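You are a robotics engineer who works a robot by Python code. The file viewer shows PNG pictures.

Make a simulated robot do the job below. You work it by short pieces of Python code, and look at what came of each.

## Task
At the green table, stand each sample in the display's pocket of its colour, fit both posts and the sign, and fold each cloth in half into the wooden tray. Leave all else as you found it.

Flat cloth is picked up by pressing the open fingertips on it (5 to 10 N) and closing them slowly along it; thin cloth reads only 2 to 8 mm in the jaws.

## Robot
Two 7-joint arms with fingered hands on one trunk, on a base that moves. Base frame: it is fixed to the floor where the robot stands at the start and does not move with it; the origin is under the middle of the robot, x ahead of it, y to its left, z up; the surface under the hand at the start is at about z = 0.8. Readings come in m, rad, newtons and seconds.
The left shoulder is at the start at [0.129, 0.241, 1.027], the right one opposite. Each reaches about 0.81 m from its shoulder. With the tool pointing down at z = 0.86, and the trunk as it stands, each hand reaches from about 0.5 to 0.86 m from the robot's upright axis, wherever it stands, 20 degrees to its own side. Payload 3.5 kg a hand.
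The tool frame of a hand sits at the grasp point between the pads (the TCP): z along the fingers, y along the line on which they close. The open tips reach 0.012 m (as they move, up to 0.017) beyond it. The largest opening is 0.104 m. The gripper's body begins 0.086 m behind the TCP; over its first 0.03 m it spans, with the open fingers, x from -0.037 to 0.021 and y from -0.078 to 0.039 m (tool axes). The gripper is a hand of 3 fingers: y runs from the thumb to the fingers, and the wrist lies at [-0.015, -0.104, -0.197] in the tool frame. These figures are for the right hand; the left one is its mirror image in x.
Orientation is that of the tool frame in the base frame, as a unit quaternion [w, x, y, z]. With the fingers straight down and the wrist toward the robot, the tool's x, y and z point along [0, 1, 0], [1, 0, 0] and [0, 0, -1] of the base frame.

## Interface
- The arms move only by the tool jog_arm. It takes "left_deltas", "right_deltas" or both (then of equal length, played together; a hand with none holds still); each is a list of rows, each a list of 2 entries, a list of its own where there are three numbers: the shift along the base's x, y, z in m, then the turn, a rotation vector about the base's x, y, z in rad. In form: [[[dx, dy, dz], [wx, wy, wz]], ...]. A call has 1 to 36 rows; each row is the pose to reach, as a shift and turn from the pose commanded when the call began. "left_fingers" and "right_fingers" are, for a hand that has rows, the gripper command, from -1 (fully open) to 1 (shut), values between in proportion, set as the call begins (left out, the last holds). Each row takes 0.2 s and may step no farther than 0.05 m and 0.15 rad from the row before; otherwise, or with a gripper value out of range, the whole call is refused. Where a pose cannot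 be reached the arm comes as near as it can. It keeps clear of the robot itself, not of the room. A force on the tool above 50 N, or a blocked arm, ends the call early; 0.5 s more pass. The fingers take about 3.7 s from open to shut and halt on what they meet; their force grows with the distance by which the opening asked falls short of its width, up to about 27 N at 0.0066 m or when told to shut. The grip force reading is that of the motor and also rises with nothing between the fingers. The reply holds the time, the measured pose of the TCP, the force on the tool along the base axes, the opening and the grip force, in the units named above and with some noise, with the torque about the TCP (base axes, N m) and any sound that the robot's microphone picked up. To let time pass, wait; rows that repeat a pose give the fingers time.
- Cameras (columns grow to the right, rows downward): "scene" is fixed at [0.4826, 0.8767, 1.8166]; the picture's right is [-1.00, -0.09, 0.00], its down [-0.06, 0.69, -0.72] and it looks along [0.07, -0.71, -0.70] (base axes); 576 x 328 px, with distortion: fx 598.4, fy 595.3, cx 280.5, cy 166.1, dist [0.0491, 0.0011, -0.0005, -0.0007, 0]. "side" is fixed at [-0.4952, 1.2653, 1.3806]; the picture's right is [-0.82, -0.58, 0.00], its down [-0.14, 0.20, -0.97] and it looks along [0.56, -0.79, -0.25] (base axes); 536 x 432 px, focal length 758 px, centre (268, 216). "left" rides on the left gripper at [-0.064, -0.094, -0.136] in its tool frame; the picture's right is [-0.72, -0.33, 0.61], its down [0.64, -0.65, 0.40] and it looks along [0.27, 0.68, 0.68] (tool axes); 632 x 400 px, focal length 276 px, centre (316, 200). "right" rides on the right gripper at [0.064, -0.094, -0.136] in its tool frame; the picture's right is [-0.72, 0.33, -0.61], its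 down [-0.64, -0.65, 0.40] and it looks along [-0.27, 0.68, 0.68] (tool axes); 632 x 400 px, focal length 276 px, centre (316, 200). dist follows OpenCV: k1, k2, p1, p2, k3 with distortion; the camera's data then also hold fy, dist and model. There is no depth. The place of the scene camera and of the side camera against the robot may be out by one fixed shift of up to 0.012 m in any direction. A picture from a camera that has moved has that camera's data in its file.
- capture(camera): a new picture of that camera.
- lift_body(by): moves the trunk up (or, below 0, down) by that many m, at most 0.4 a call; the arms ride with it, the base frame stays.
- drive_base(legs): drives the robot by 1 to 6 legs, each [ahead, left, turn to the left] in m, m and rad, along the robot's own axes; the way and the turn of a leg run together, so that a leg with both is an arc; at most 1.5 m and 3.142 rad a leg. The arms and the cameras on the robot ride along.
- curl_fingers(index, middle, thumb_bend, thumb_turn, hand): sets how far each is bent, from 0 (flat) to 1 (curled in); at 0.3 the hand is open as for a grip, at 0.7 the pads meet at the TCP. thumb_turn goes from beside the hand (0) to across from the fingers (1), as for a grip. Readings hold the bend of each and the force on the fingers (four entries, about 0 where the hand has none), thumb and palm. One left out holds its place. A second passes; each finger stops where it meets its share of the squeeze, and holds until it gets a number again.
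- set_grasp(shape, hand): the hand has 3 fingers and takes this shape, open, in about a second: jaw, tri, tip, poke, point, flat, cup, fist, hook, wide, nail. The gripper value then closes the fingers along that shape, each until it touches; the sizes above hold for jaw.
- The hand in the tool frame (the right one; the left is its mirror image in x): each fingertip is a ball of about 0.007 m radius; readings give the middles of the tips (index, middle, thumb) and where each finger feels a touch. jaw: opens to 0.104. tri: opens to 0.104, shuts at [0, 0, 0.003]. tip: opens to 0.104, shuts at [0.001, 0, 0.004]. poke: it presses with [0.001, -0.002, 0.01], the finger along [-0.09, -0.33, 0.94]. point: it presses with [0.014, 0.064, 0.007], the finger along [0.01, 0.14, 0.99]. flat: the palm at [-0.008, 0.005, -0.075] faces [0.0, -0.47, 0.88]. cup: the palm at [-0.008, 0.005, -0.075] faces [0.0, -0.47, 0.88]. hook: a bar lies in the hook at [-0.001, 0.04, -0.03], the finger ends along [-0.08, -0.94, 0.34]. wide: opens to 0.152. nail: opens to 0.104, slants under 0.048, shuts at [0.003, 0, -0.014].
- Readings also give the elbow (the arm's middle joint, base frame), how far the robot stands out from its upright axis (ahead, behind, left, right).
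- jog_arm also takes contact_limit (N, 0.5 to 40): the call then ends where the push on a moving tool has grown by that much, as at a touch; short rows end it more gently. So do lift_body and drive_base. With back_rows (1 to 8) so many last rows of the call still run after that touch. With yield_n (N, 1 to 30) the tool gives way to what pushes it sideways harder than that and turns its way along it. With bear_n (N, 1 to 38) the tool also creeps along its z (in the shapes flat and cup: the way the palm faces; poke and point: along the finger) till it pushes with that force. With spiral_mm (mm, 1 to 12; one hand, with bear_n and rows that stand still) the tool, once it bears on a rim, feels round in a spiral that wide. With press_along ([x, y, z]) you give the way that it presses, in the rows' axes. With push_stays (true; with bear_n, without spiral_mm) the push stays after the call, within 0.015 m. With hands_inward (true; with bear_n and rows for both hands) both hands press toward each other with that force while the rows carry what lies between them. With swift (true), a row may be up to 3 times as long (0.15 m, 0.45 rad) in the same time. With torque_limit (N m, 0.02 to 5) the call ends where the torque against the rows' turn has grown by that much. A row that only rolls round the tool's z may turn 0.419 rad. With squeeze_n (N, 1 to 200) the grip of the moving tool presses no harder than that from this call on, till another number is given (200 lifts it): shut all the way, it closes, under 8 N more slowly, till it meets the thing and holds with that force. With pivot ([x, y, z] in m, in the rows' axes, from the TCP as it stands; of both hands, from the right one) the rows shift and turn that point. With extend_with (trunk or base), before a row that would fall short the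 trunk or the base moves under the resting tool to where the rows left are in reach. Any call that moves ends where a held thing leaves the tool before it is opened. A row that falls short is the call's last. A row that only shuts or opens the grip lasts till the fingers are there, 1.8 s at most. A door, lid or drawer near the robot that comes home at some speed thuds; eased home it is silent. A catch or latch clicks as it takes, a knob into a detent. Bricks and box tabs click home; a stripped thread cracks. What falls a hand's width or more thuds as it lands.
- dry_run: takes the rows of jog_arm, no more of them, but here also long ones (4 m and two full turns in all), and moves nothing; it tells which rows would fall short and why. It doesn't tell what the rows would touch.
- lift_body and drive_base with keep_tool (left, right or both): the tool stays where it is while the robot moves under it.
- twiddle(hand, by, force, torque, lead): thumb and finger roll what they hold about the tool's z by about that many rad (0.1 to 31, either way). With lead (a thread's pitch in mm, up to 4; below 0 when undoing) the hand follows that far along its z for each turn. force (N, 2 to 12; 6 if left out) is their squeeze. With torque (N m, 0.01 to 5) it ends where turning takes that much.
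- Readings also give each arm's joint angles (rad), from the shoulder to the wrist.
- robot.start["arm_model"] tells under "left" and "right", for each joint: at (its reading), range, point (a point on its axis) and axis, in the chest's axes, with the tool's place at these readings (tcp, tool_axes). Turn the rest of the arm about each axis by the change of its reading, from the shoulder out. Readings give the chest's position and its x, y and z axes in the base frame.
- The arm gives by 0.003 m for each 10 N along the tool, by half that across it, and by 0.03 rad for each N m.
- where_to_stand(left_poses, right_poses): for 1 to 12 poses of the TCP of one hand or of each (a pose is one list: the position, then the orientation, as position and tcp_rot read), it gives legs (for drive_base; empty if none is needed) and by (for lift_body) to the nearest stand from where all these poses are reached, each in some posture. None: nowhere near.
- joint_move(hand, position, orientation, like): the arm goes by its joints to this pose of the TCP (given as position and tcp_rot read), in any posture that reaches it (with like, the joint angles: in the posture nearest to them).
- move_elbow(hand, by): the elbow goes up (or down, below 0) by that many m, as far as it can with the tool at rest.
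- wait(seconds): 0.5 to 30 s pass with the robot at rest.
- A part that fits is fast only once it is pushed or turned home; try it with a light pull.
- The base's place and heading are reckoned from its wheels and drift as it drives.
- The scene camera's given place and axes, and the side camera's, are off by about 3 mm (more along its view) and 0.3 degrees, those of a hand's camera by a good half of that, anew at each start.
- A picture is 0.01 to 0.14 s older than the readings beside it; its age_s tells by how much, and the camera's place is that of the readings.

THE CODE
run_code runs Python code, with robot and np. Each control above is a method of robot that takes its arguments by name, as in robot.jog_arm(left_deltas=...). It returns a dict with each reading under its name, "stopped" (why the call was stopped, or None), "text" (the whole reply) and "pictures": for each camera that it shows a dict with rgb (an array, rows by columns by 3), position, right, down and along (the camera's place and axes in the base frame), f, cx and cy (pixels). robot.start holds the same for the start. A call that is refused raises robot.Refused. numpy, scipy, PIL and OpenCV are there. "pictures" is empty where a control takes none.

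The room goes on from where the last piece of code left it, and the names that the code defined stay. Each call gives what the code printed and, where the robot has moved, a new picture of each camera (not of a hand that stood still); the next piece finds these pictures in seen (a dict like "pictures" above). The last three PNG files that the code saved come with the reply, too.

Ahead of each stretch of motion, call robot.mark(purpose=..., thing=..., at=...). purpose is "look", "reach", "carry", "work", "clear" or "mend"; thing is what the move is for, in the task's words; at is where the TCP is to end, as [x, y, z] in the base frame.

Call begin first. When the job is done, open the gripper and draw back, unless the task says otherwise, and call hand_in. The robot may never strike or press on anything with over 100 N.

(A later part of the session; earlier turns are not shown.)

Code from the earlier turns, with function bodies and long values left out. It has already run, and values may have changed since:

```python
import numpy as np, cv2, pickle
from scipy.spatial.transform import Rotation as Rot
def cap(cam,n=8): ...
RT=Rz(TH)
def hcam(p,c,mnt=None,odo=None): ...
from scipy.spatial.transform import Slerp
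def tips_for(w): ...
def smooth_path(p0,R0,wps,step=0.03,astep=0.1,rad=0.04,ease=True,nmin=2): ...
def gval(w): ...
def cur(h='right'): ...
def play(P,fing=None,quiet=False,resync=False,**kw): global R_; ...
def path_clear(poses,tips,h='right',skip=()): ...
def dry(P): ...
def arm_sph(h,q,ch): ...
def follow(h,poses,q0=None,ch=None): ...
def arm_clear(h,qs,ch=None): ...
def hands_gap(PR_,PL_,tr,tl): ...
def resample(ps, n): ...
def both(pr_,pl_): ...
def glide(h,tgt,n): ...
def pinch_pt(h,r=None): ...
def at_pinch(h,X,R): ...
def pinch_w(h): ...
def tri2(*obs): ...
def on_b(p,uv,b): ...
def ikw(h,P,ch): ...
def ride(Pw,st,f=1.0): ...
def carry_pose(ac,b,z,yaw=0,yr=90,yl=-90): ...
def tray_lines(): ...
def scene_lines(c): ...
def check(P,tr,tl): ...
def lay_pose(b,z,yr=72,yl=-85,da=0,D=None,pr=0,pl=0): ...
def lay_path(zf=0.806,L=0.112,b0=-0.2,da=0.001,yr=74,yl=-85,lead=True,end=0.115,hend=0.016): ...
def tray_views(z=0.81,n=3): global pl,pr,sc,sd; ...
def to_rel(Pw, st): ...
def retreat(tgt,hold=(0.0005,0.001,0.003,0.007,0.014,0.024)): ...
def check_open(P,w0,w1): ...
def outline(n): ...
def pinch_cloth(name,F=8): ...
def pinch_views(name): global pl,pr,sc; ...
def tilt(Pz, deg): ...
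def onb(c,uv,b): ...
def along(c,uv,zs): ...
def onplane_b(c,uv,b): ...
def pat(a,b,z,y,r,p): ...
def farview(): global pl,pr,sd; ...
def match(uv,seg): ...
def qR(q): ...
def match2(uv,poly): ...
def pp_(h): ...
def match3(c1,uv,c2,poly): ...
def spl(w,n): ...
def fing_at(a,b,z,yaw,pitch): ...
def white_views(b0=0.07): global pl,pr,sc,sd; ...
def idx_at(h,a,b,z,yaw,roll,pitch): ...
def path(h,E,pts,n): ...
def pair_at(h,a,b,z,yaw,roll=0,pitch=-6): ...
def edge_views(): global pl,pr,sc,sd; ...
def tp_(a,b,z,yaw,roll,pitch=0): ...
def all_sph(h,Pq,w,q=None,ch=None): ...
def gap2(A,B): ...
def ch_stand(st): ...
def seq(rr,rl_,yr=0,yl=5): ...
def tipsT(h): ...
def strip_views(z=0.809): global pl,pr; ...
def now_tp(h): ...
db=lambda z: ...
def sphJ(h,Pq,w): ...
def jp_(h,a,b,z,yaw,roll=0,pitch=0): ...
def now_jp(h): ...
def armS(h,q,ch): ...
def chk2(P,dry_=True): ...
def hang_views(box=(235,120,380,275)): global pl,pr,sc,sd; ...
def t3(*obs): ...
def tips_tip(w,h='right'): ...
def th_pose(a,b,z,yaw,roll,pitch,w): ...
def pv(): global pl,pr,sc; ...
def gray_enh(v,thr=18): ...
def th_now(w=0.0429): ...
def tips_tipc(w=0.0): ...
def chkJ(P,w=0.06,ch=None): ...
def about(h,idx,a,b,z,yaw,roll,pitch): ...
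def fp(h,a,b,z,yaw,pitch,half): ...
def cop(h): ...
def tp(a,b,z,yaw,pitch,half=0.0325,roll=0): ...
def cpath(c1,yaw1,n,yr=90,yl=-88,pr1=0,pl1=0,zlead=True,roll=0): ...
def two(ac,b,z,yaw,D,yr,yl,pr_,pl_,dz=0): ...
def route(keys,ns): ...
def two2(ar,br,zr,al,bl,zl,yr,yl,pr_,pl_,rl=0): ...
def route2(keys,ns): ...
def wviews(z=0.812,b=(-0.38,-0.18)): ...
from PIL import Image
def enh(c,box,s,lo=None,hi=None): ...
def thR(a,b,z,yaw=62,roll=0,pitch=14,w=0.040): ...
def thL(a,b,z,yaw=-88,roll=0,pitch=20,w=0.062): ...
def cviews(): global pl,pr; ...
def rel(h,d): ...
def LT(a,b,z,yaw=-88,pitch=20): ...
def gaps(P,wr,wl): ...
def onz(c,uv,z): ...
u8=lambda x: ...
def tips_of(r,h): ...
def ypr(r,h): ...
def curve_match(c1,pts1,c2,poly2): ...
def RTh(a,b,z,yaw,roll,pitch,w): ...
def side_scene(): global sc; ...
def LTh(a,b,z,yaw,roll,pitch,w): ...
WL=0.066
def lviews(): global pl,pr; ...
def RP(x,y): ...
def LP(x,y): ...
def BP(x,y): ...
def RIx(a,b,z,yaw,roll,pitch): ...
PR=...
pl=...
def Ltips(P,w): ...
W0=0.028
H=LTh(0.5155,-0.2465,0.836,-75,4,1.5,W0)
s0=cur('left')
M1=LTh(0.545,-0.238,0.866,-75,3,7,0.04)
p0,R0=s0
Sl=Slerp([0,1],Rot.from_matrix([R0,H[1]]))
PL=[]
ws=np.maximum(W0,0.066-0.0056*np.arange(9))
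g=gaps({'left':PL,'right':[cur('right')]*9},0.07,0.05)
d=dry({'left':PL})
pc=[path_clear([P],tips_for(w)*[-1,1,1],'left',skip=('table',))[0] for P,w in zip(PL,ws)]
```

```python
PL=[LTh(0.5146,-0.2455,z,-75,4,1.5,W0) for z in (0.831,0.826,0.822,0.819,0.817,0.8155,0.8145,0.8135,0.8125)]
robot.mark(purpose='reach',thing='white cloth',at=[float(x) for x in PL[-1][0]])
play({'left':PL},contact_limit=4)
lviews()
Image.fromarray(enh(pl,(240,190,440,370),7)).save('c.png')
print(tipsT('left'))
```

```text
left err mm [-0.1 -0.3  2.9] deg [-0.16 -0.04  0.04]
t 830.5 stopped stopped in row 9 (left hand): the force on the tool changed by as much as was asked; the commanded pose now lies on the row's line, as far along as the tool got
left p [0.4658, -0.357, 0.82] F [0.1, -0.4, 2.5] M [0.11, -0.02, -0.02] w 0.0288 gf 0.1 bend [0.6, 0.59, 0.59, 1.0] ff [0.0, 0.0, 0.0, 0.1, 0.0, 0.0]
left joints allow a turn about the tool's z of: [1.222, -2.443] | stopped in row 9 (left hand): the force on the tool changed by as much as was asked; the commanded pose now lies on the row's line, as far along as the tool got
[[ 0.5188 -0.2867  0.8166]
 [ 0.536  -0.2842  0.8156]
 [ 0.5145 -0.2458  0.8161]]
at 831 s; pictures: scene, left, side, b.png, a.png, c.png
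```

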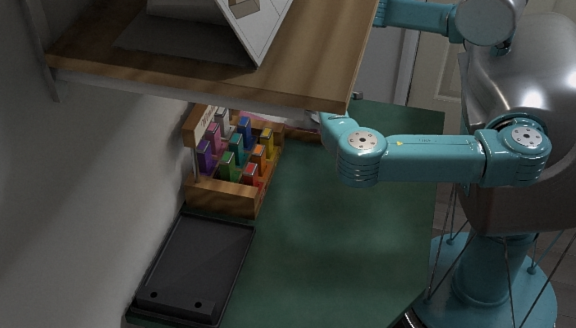

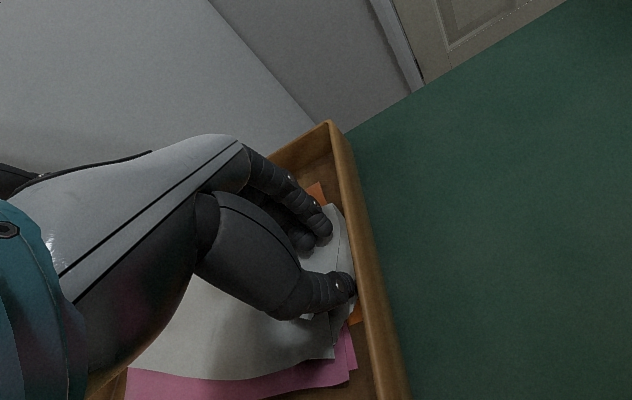

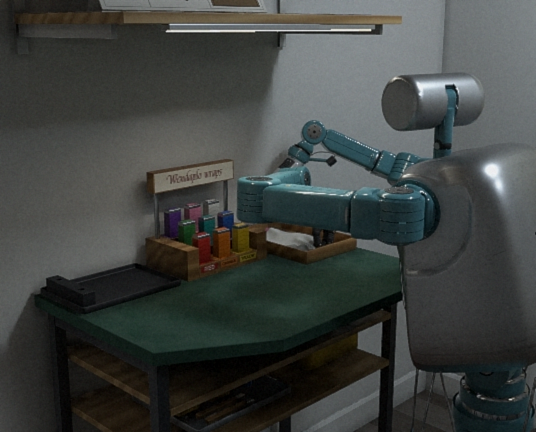

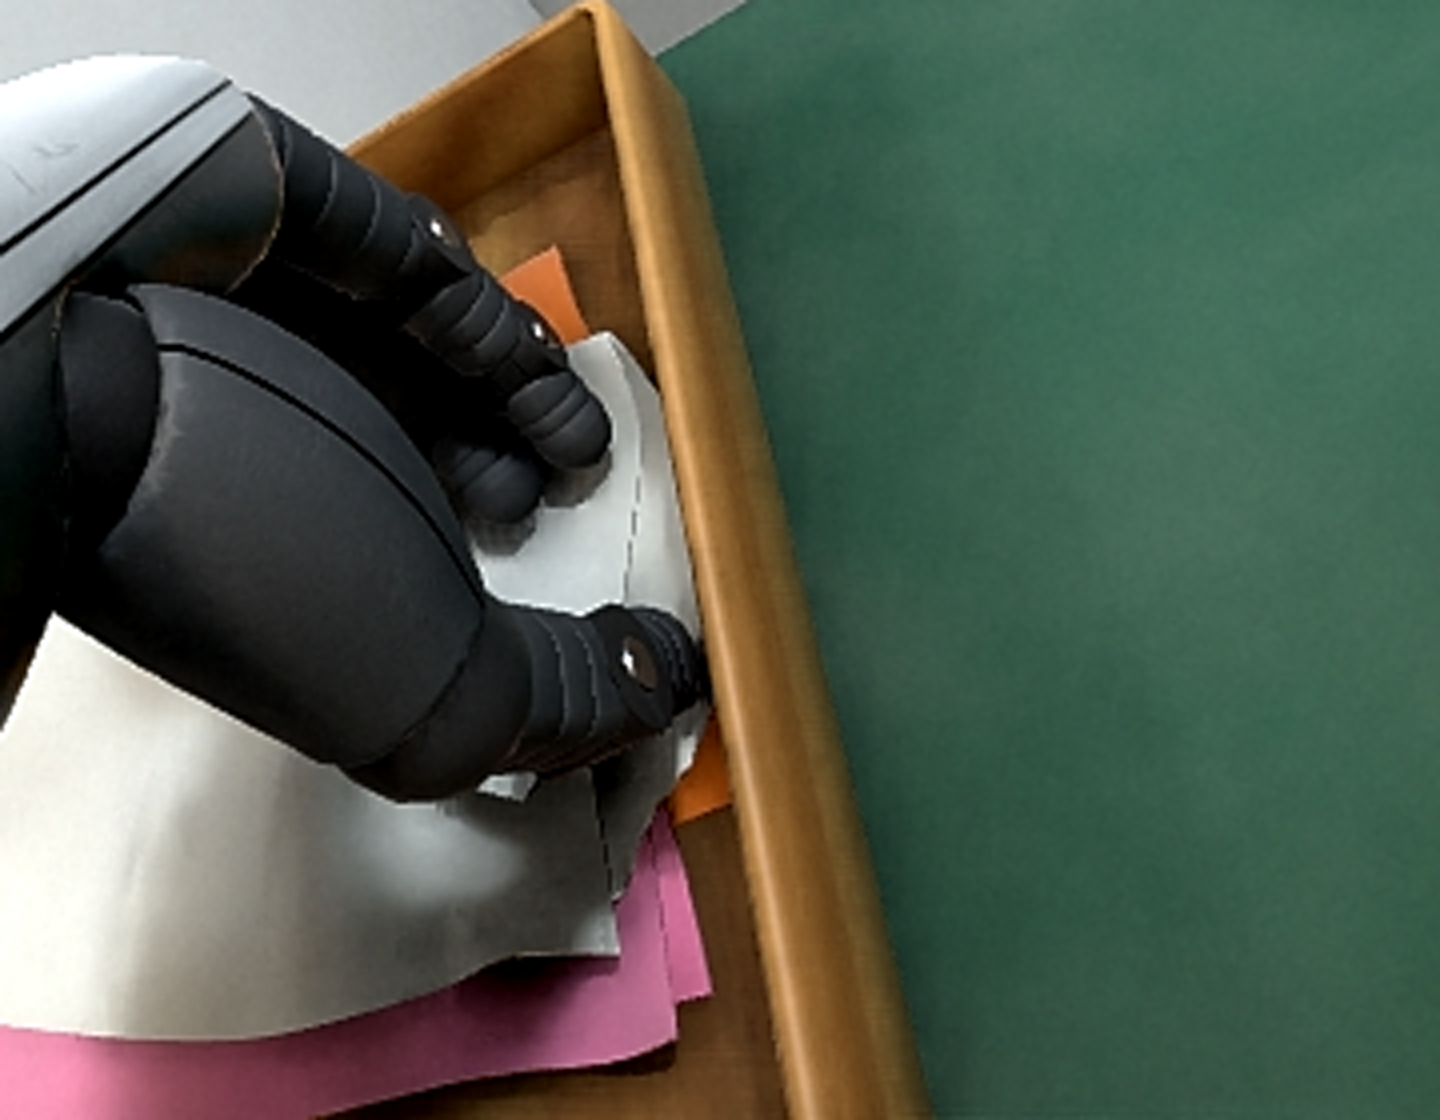

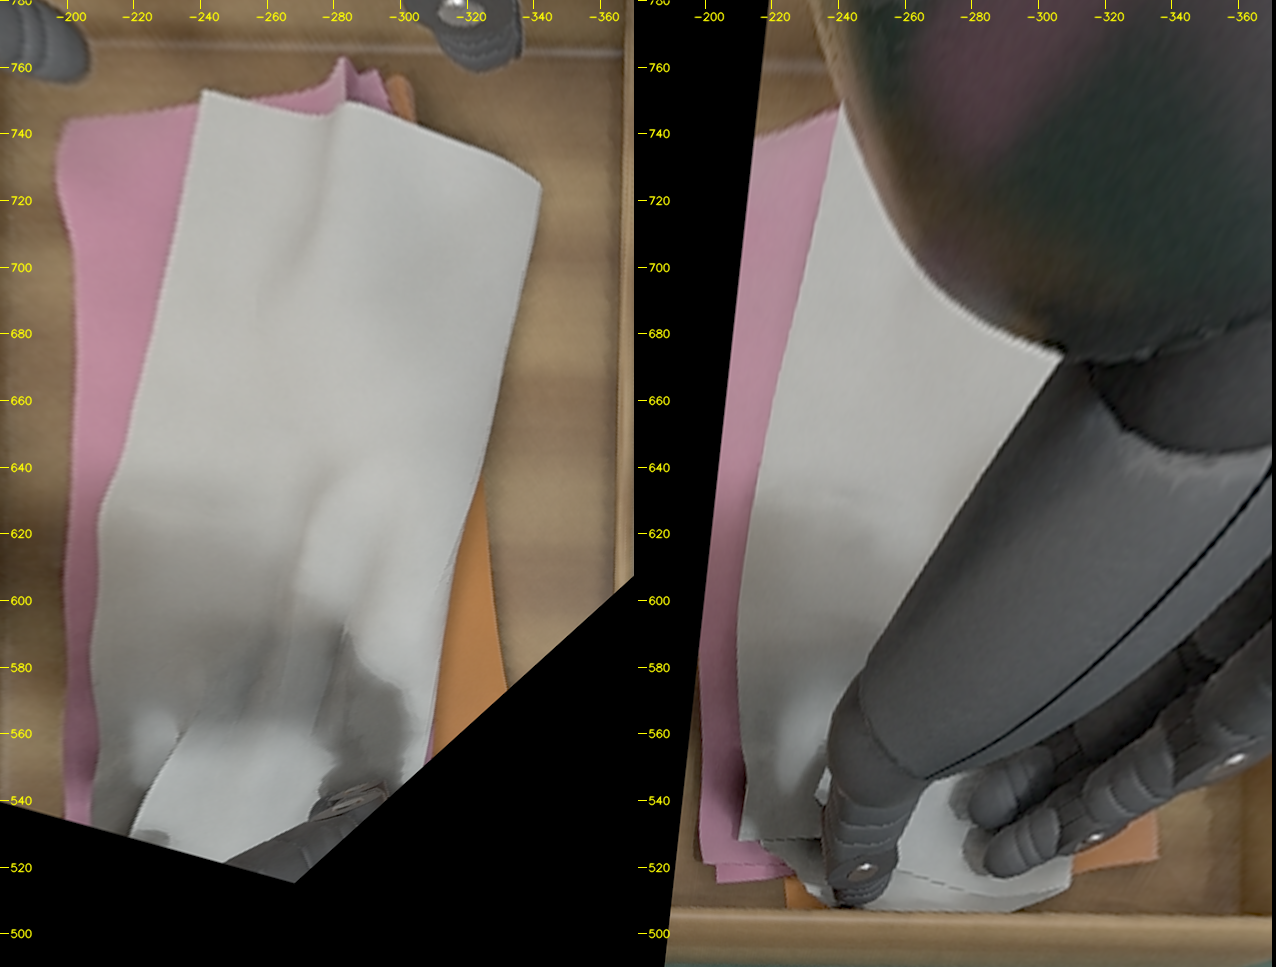

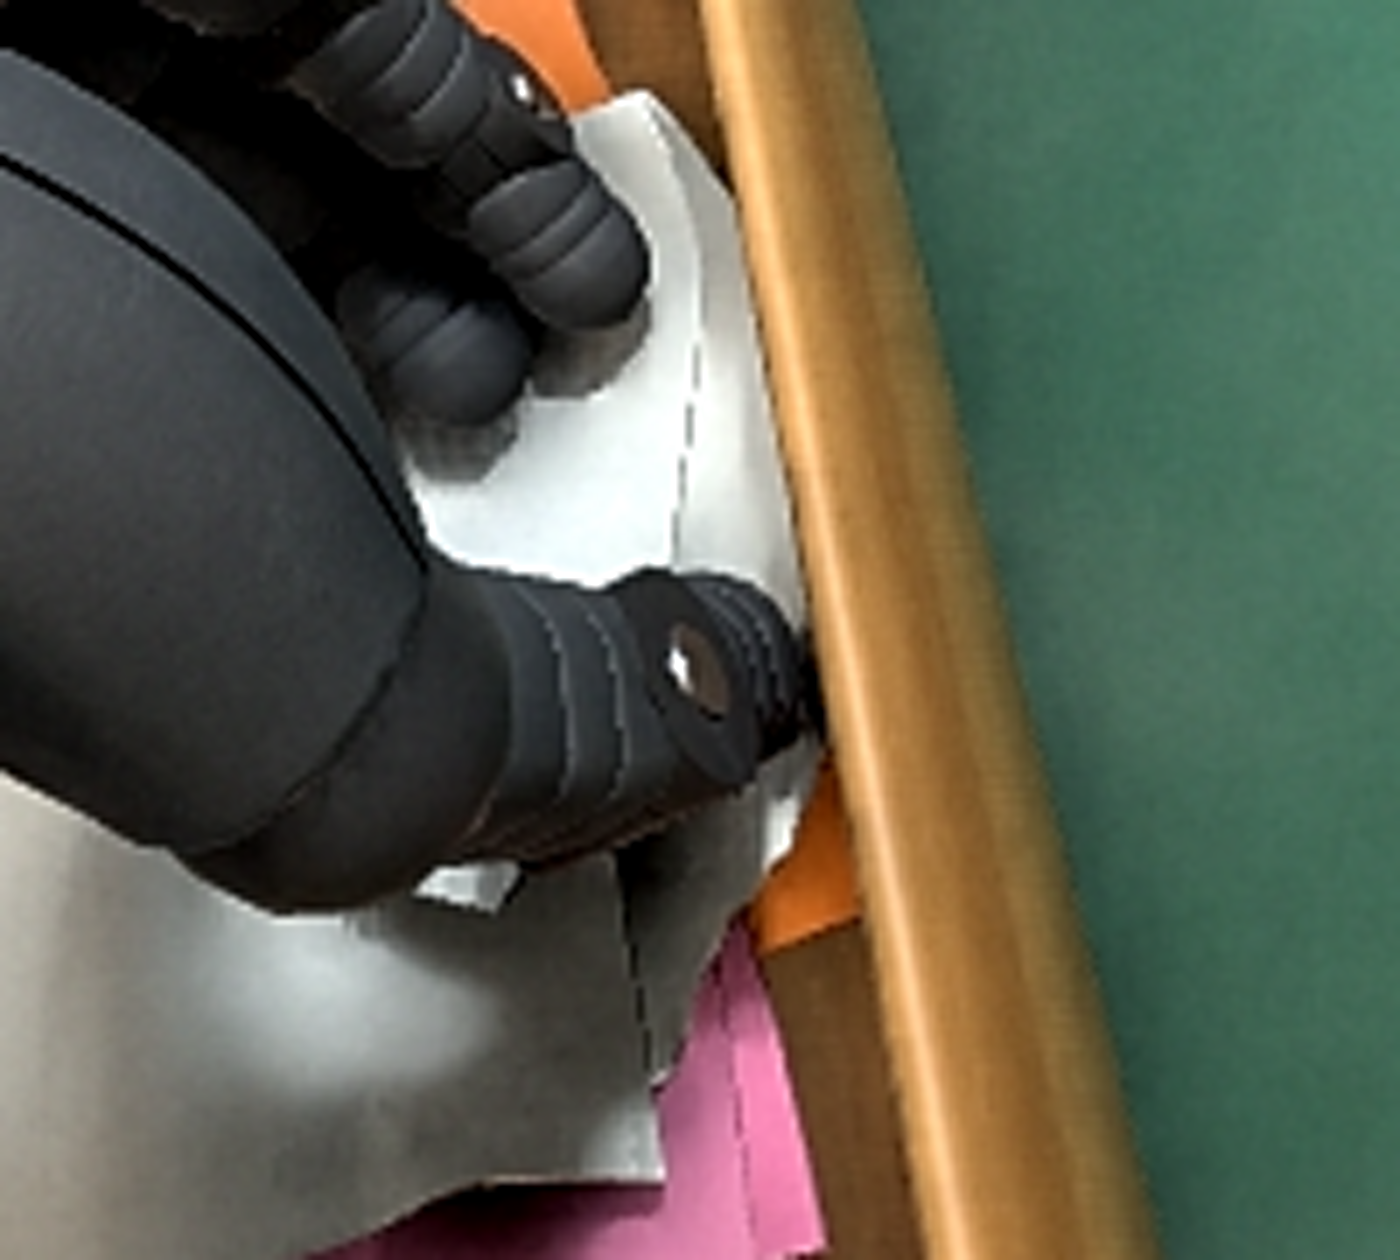

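```python
ZT=0.8144
robot.mark(purpose='work',thing='white cloth',at=[float(x) for x in LTh(0.5146,-0.2455,ZT,-79,3,-0.8,0.046)[0]])
play({'left':[LTh(0.5146,-0.2455,ZT,-75,3,-0.8,W0)]*2})
print(tipsT('left'))
PL=[LTh(0.5146,-0.2455,ZT,-75-4*x,3,-0.8,W0+0.018*x) for x in (0.3,0.62,0.9,1.0)]
play({'left':PL},{'left':gval(0.046)})
lviews()
Image.fromarray(enh(pl,(240,170,440,370),7)).save('c.png')
print(tipsT('left'))
```

```text
left err mm [ 0.1 -0.2  1.9] deg [-0.19 -0.18  0.22]
t 831.1 stopped None
left p [0.4659, -0.3571, 0.82] F [-0.4, -1.0, 4.6] M [-0.01, -0.03, -0.03] w 0.0288 gf 0.1 bend [0.6, 0.59, 0.59, 1.0] ff [0.0, 0.0, 0.0, 0.0, 0.1, 0.0]
left joints allow a turn about the tool's z of: [1.222, -2.443]
[[ 0.519  -0.2866  0.8157]
 [ 0.5362 -0.284   0.815 ]
 [ 0.5147 -0.2457  0.8169]]
left err mm [0.3 0.3 1.5] deg [-0.08 -0.15  0.2 ]
t 832.5 stopped None
left p [0.4648, -0.3657, 0.8195] F [0.7, 0.1, 4.1] M [-0.16, 0.0, 0.0] w 0.0447 gf 8.7 bend [0.53, 0.51, 0.56, 1.0] ff [0.0, 0.1, 0.0, 0.0, 0.1, 0.0]
left joints allow a turn about the tool's z of: [1.047, -2.269]
[[ 0.5198 -0.3047  0.8162]
 [ 0.5376 -0.3051  0.8155]
 [ 0.5153 -0.2514  0.818 ]]
at 834 s; pictures: scene, left, side, b.png, a.png, c.png
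```

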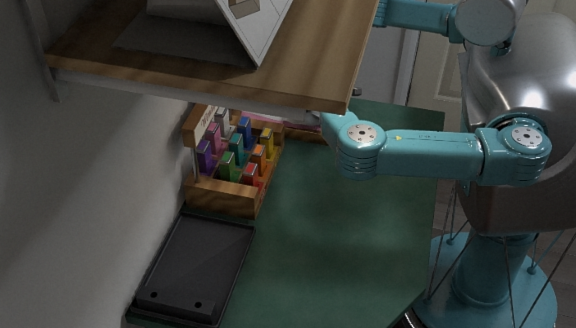

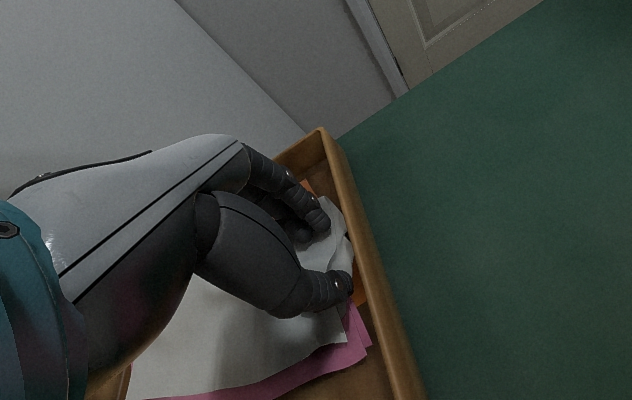

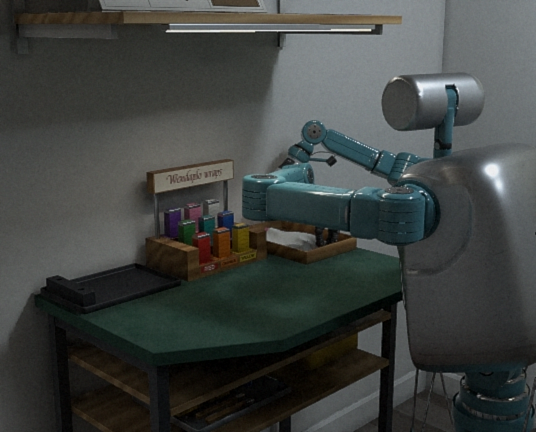

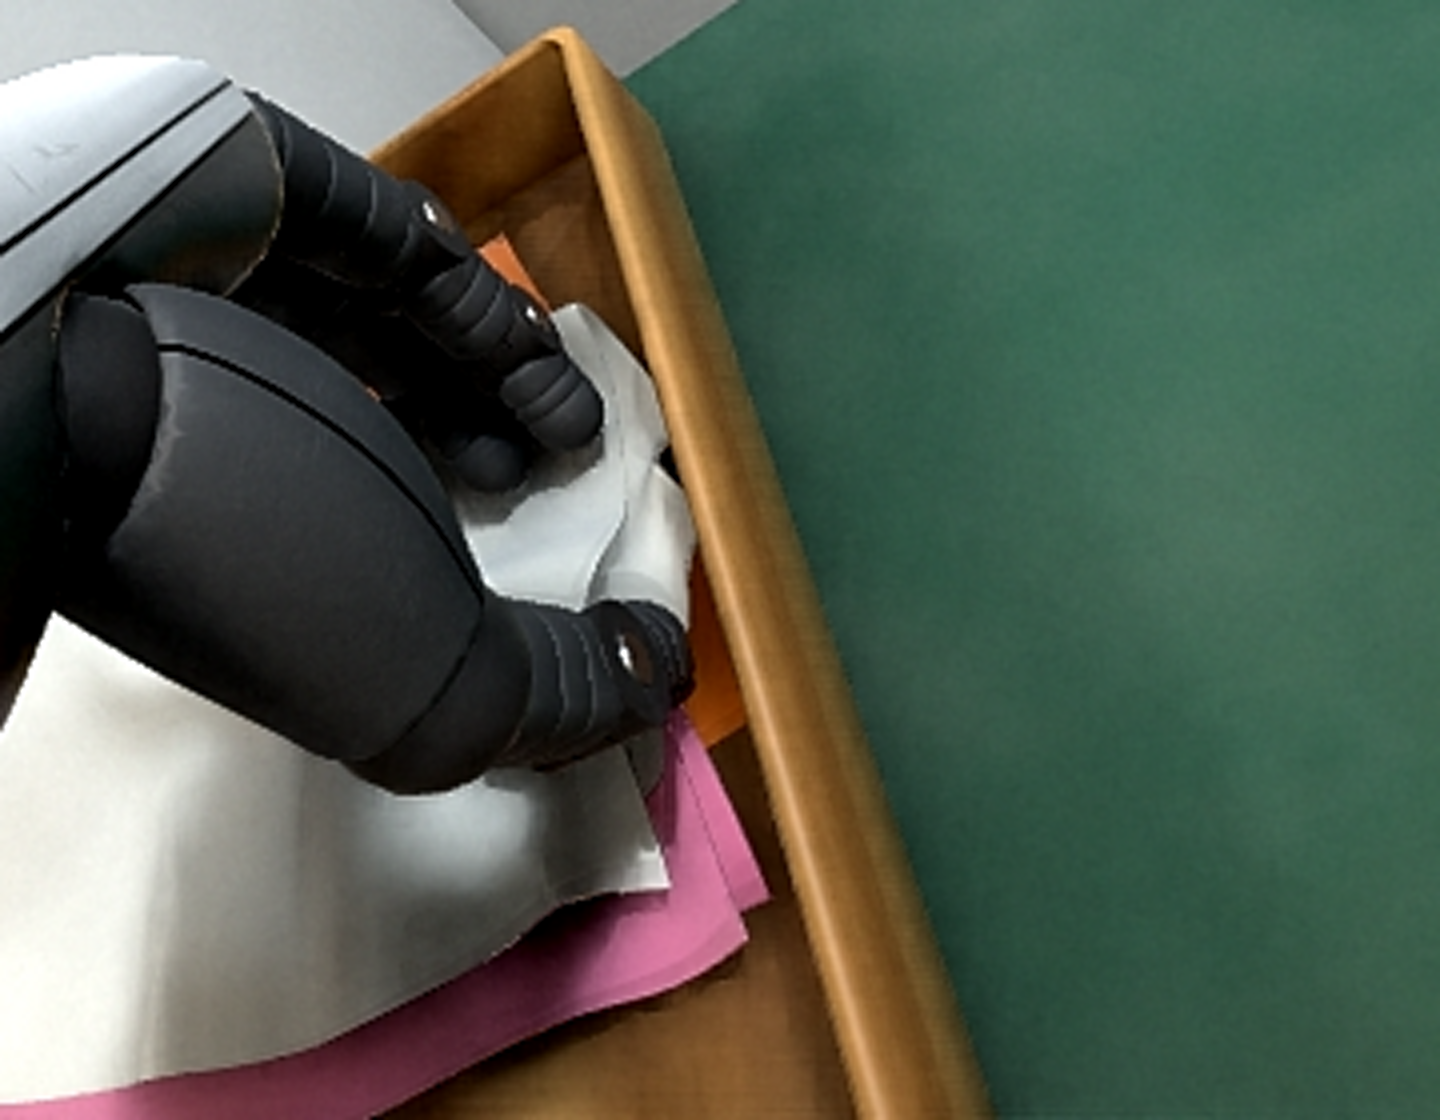

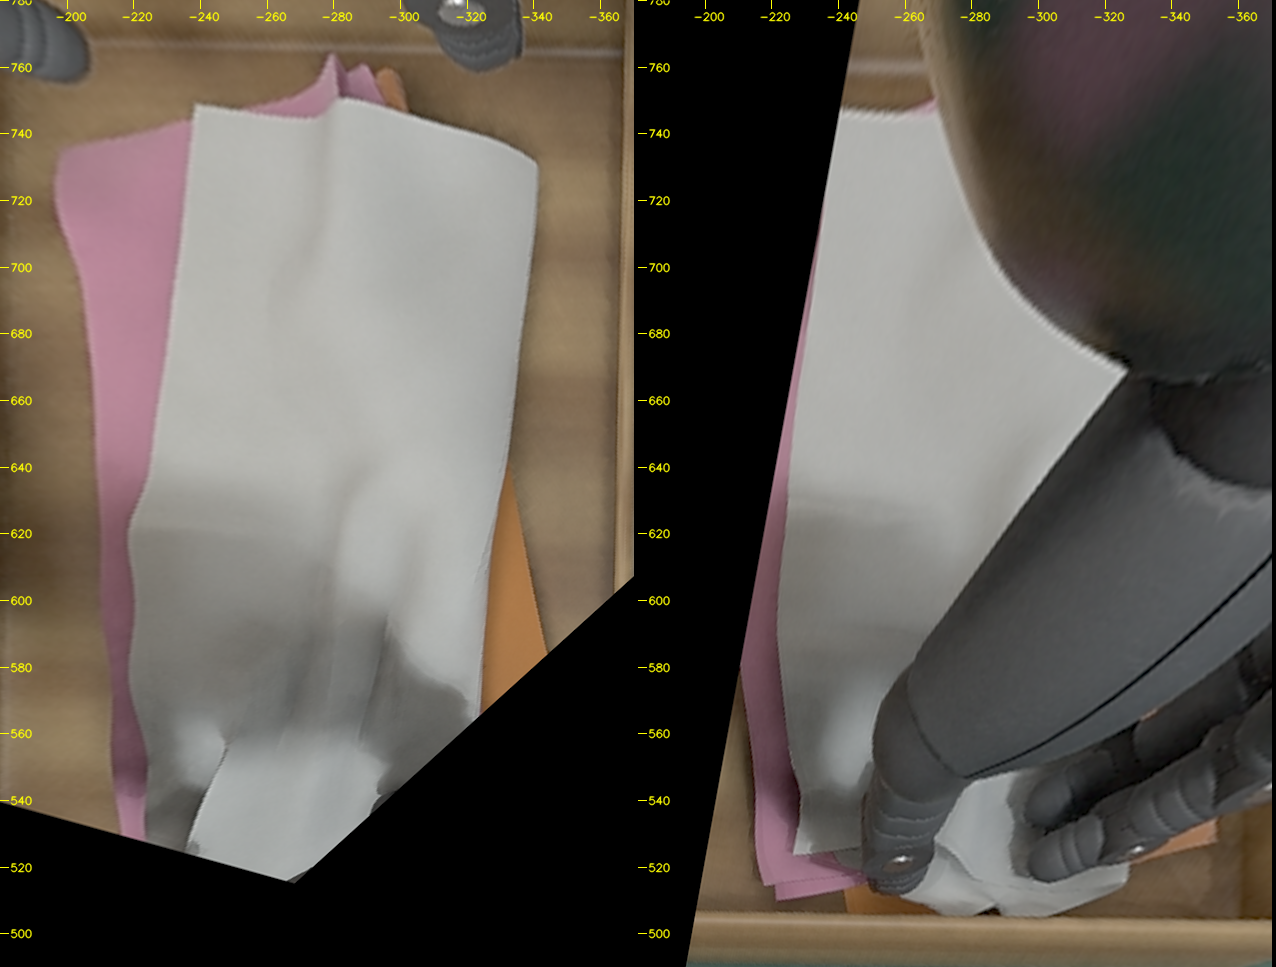

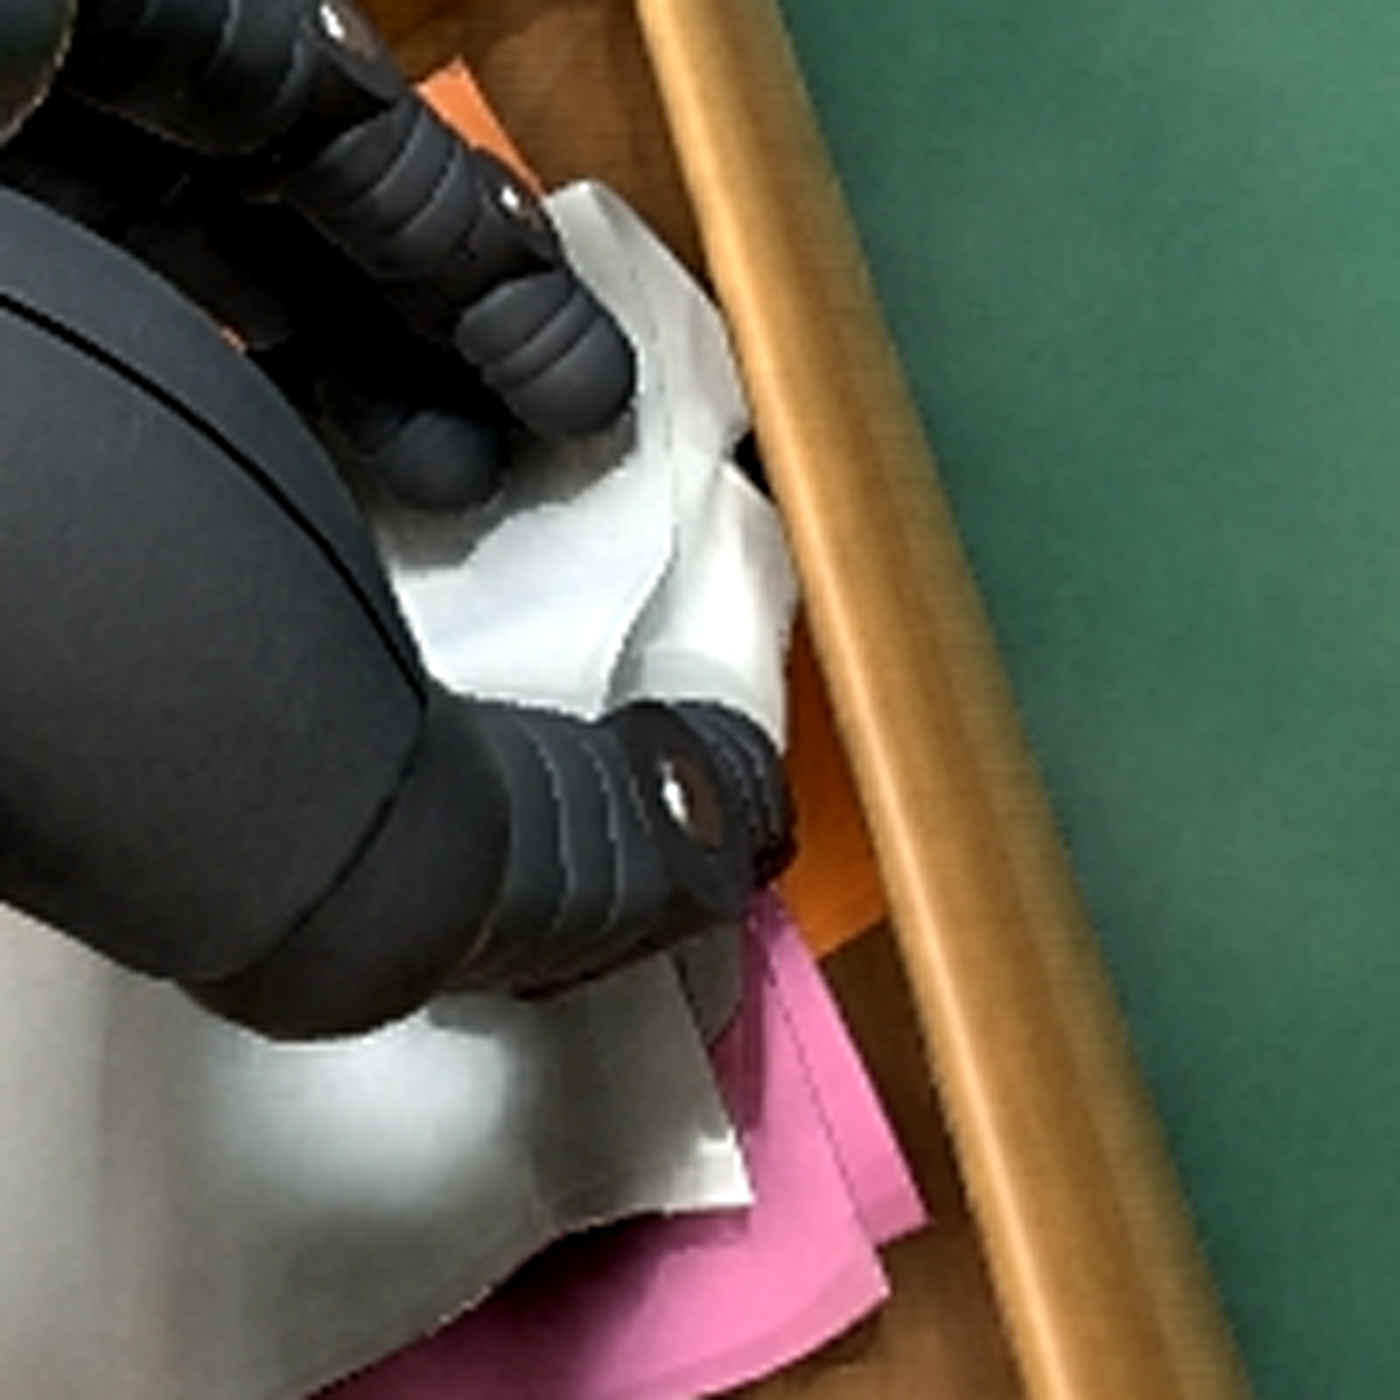

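```python
def Lsp(a,b,z,yaw,roll,w,dz):
    lo,hi=-10,12
    for _ in range(25):
        m=(lo+hi)/2; P=LTh(a,b,z,yaw,roll,m,w); T=np.array([P[0]+P[1]@g for g in np.array(tips_for(w))*[-1,1,1]])
        if T[1,2]-T[2,2]>dz: hi=m
        else: lo=m
    return P
robot.mark(purpose='mend',thing='white cloth',at=[float(x) for x in Lsp(0.5145,-0.264,0.828,-76,4,W0,0.0007)[0]])
play({'left':[LTh(0.5148,-0.2475,0.820,-79,3,-0.8,0.046),LTh(0.5152,-0.2475,0.829,-79,3,-0.3,0.046)]},quiet=True)
PL=[Lsp(0.5152,-0.2475-0.0165*x,0.831-0.002*x,-79+3*x,3+x,0.046-0.018*x,0.0007*x) for x in (0.3,0.65,0.9,1.0)]
play({'left':PL},{'left':gval(W0)})
lviews()
Image.fromarray(enh(pl,(240,170,440,370),7)).save('c.png')
print(tipsT('left'))
```

```text
left err mm [-0.8  0.2 -0.5] deg [ 0.13  0.14 -0.19]
t 835.9 stopped None
left p [0.4622, -0.3747, 0.8337] F [-0.6, -0.6, 1.0] M [0.18, -0.07, 0.01] w 0.0252 gf 0.1 bend [0.62, 0.6, 0.61, 1.0] ff [0.1, 0.0, 0.1, 0.0, 0.0, 0.0]
left joints allow a turn about the tool's z of: [1.222, -2.443]
[[ 0.5183 -0.3037  0.8312]
 [ 0.5347 -0.3022  0.8302]
 [ 0.5155 -0.2667  0.8302]]
at 836 s; pictures: scene, left, side, b.png, a.png, c.png
```

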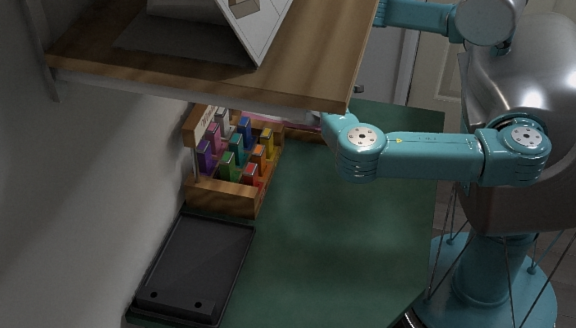

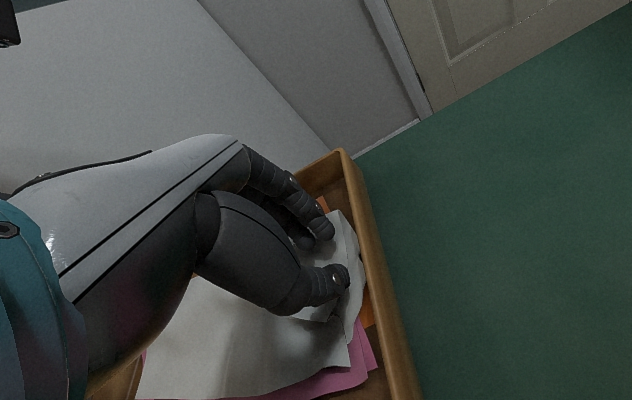

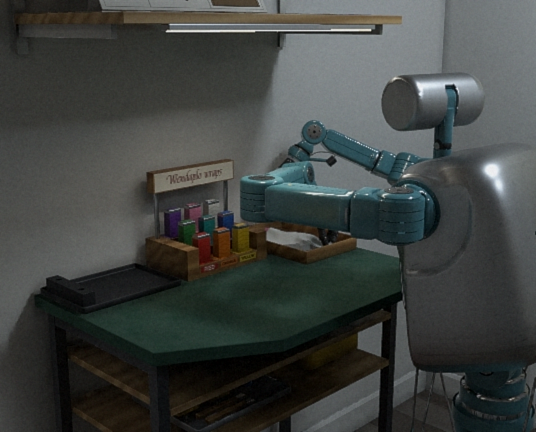

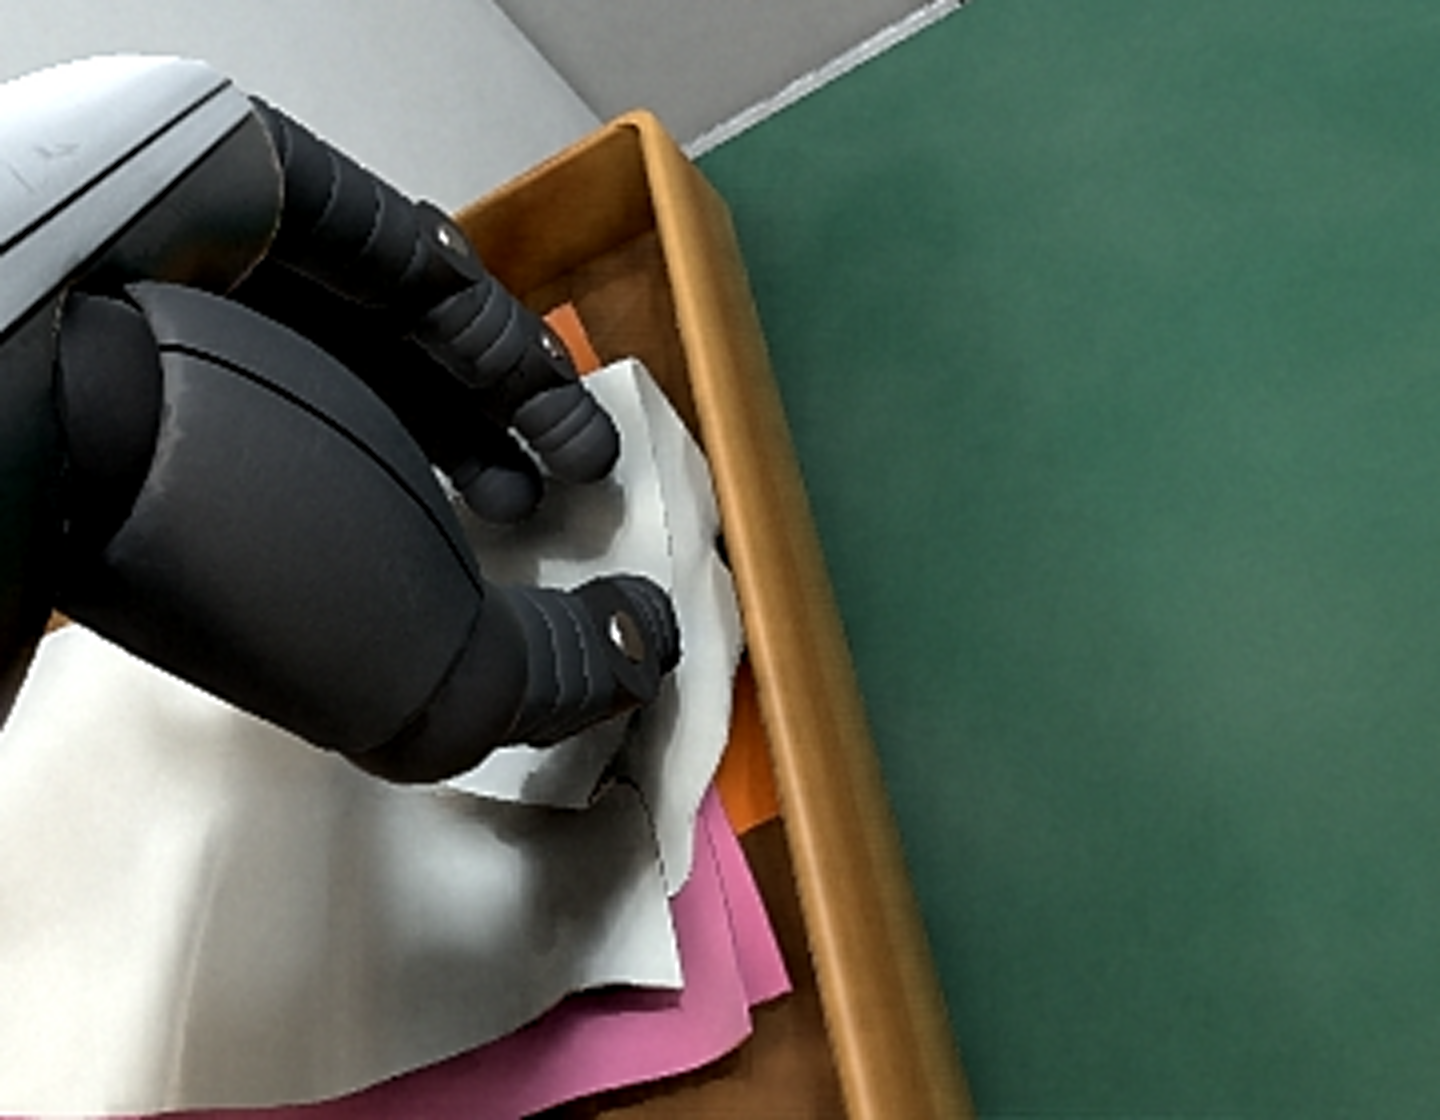

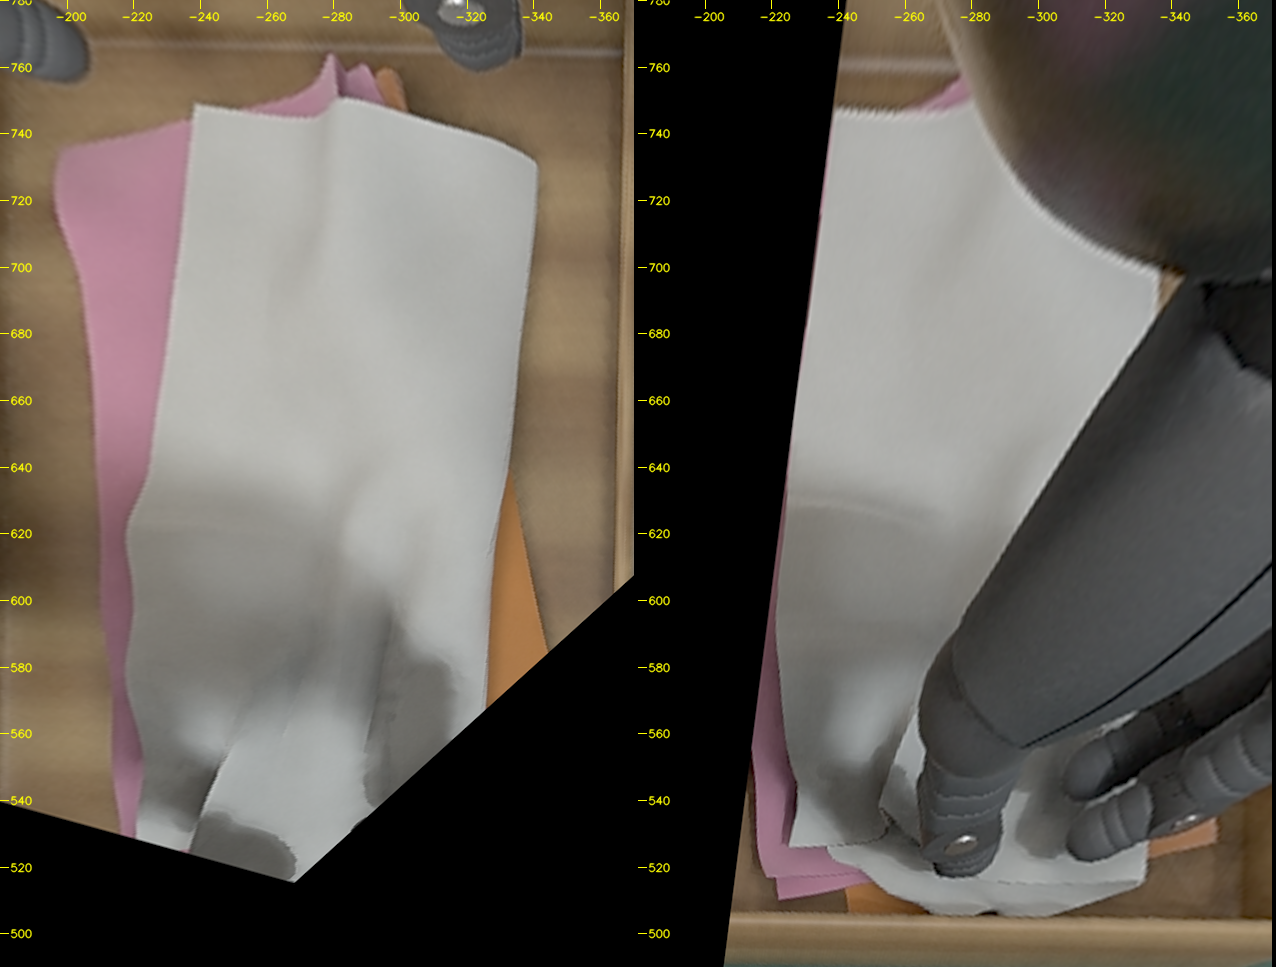

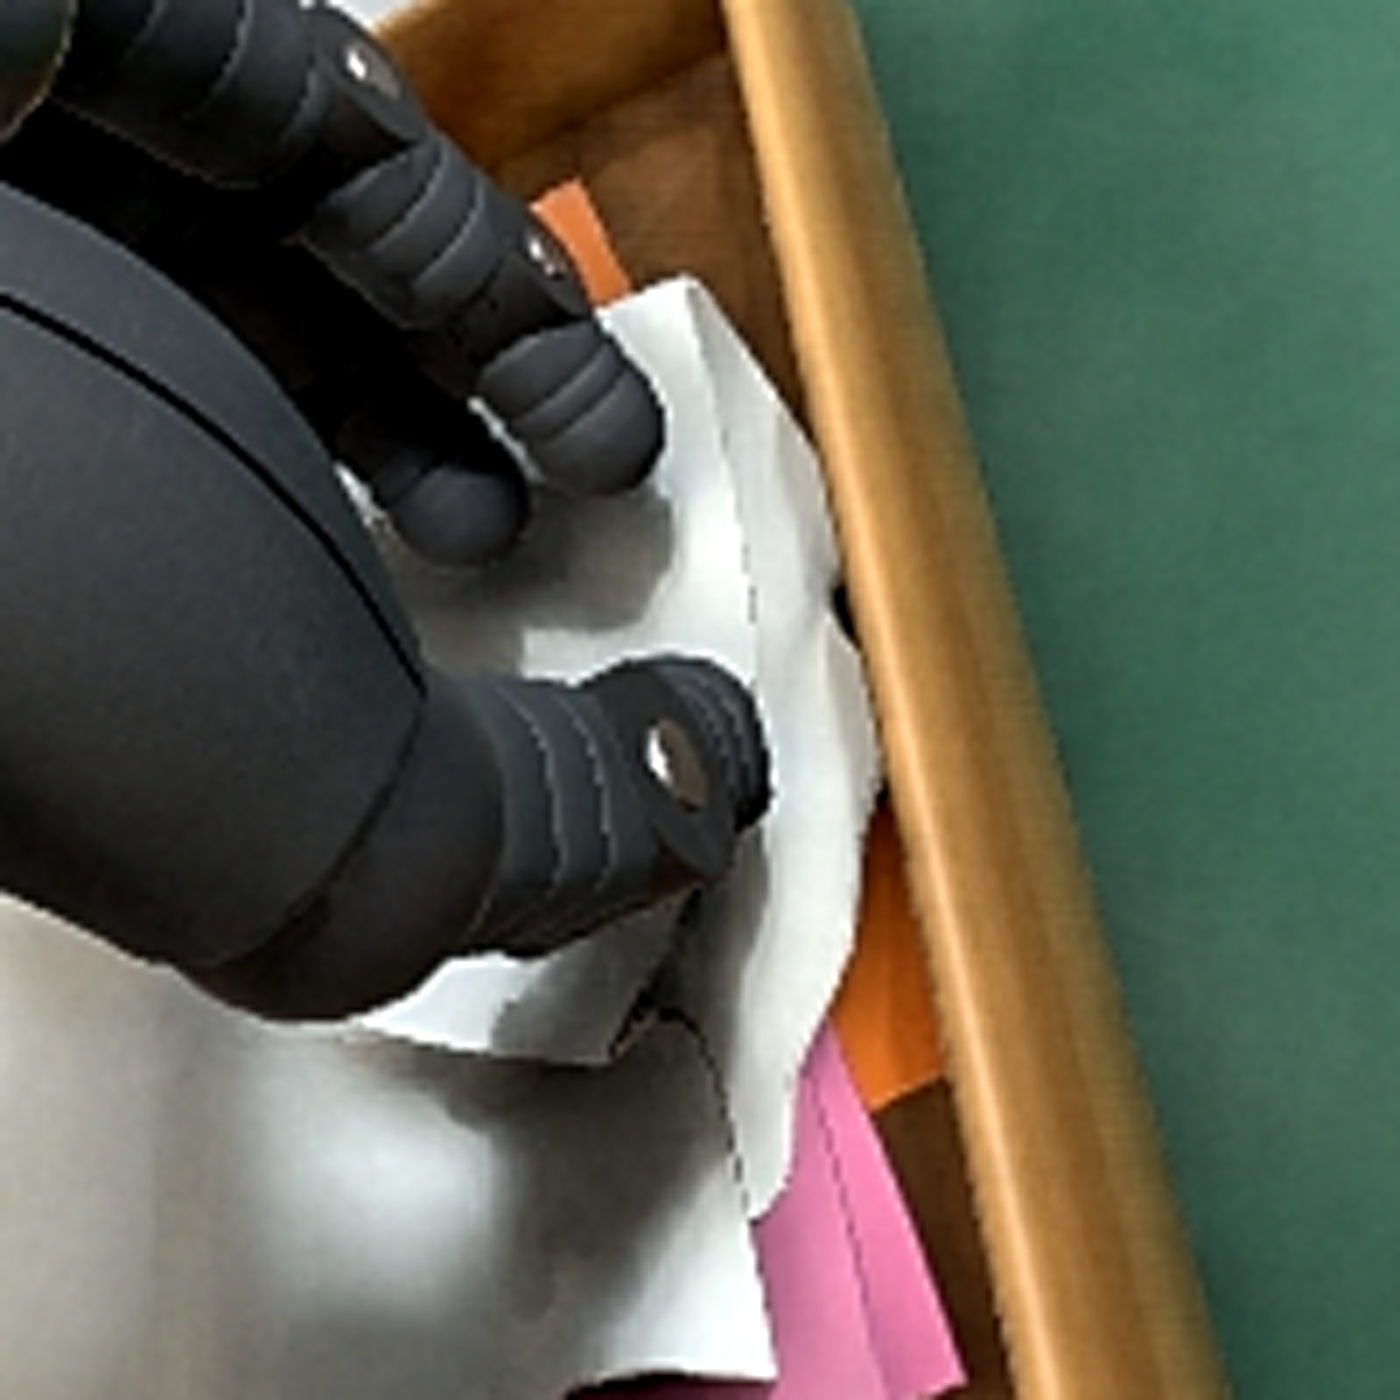

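```python
ZT=0.8130
PL=[Lsp(0.5137,-0.2615,z,-76,4,W0,0.0012) for z in (0.826,0.821,0.817,0.8145,ZT,ZT)]
print(path_clear(PL,tips_for(0.025)*[-1,1,1],'left',skip=('table',)))
robot.mark(purpose='mend',thing='white cloth',at=[float(x) for x in PL[-1][0]])
play({'left':PL})
lviews()
Image.fromarray(enh(pl,(240,170,440,370),7)).save('c.png')
print(tipsT('left'))
```

```text
((4.0, 'trayF', 'thumb1'), 4)
left err mm [0.  0.8 1.4] deg [ 0.24  0.05 -0.21]
t 837.5 stopped None
left p [0.462, -0.3713, 0.8199] F [0.6, -0.6, 6.4] M [0.33, 0.02, -0.06] w 0.0285 gf 0.2 bend [0.59, 0.6, 0.59, 1.0] ff [0.0, 0.0, 0.0, 0.1, 0.1, 0.1]
left joints allow a turn about the tool's z of: [1.222, -2.443]
[[ 0.5184 -0.3039  0.8179]
 [ 0.5357 -0.2993  0.8178]
 [ 0.514  -0.2614  0.816 ]]
at 837 s; pictures: scene, left, side, b.png, a.png, c.png
```

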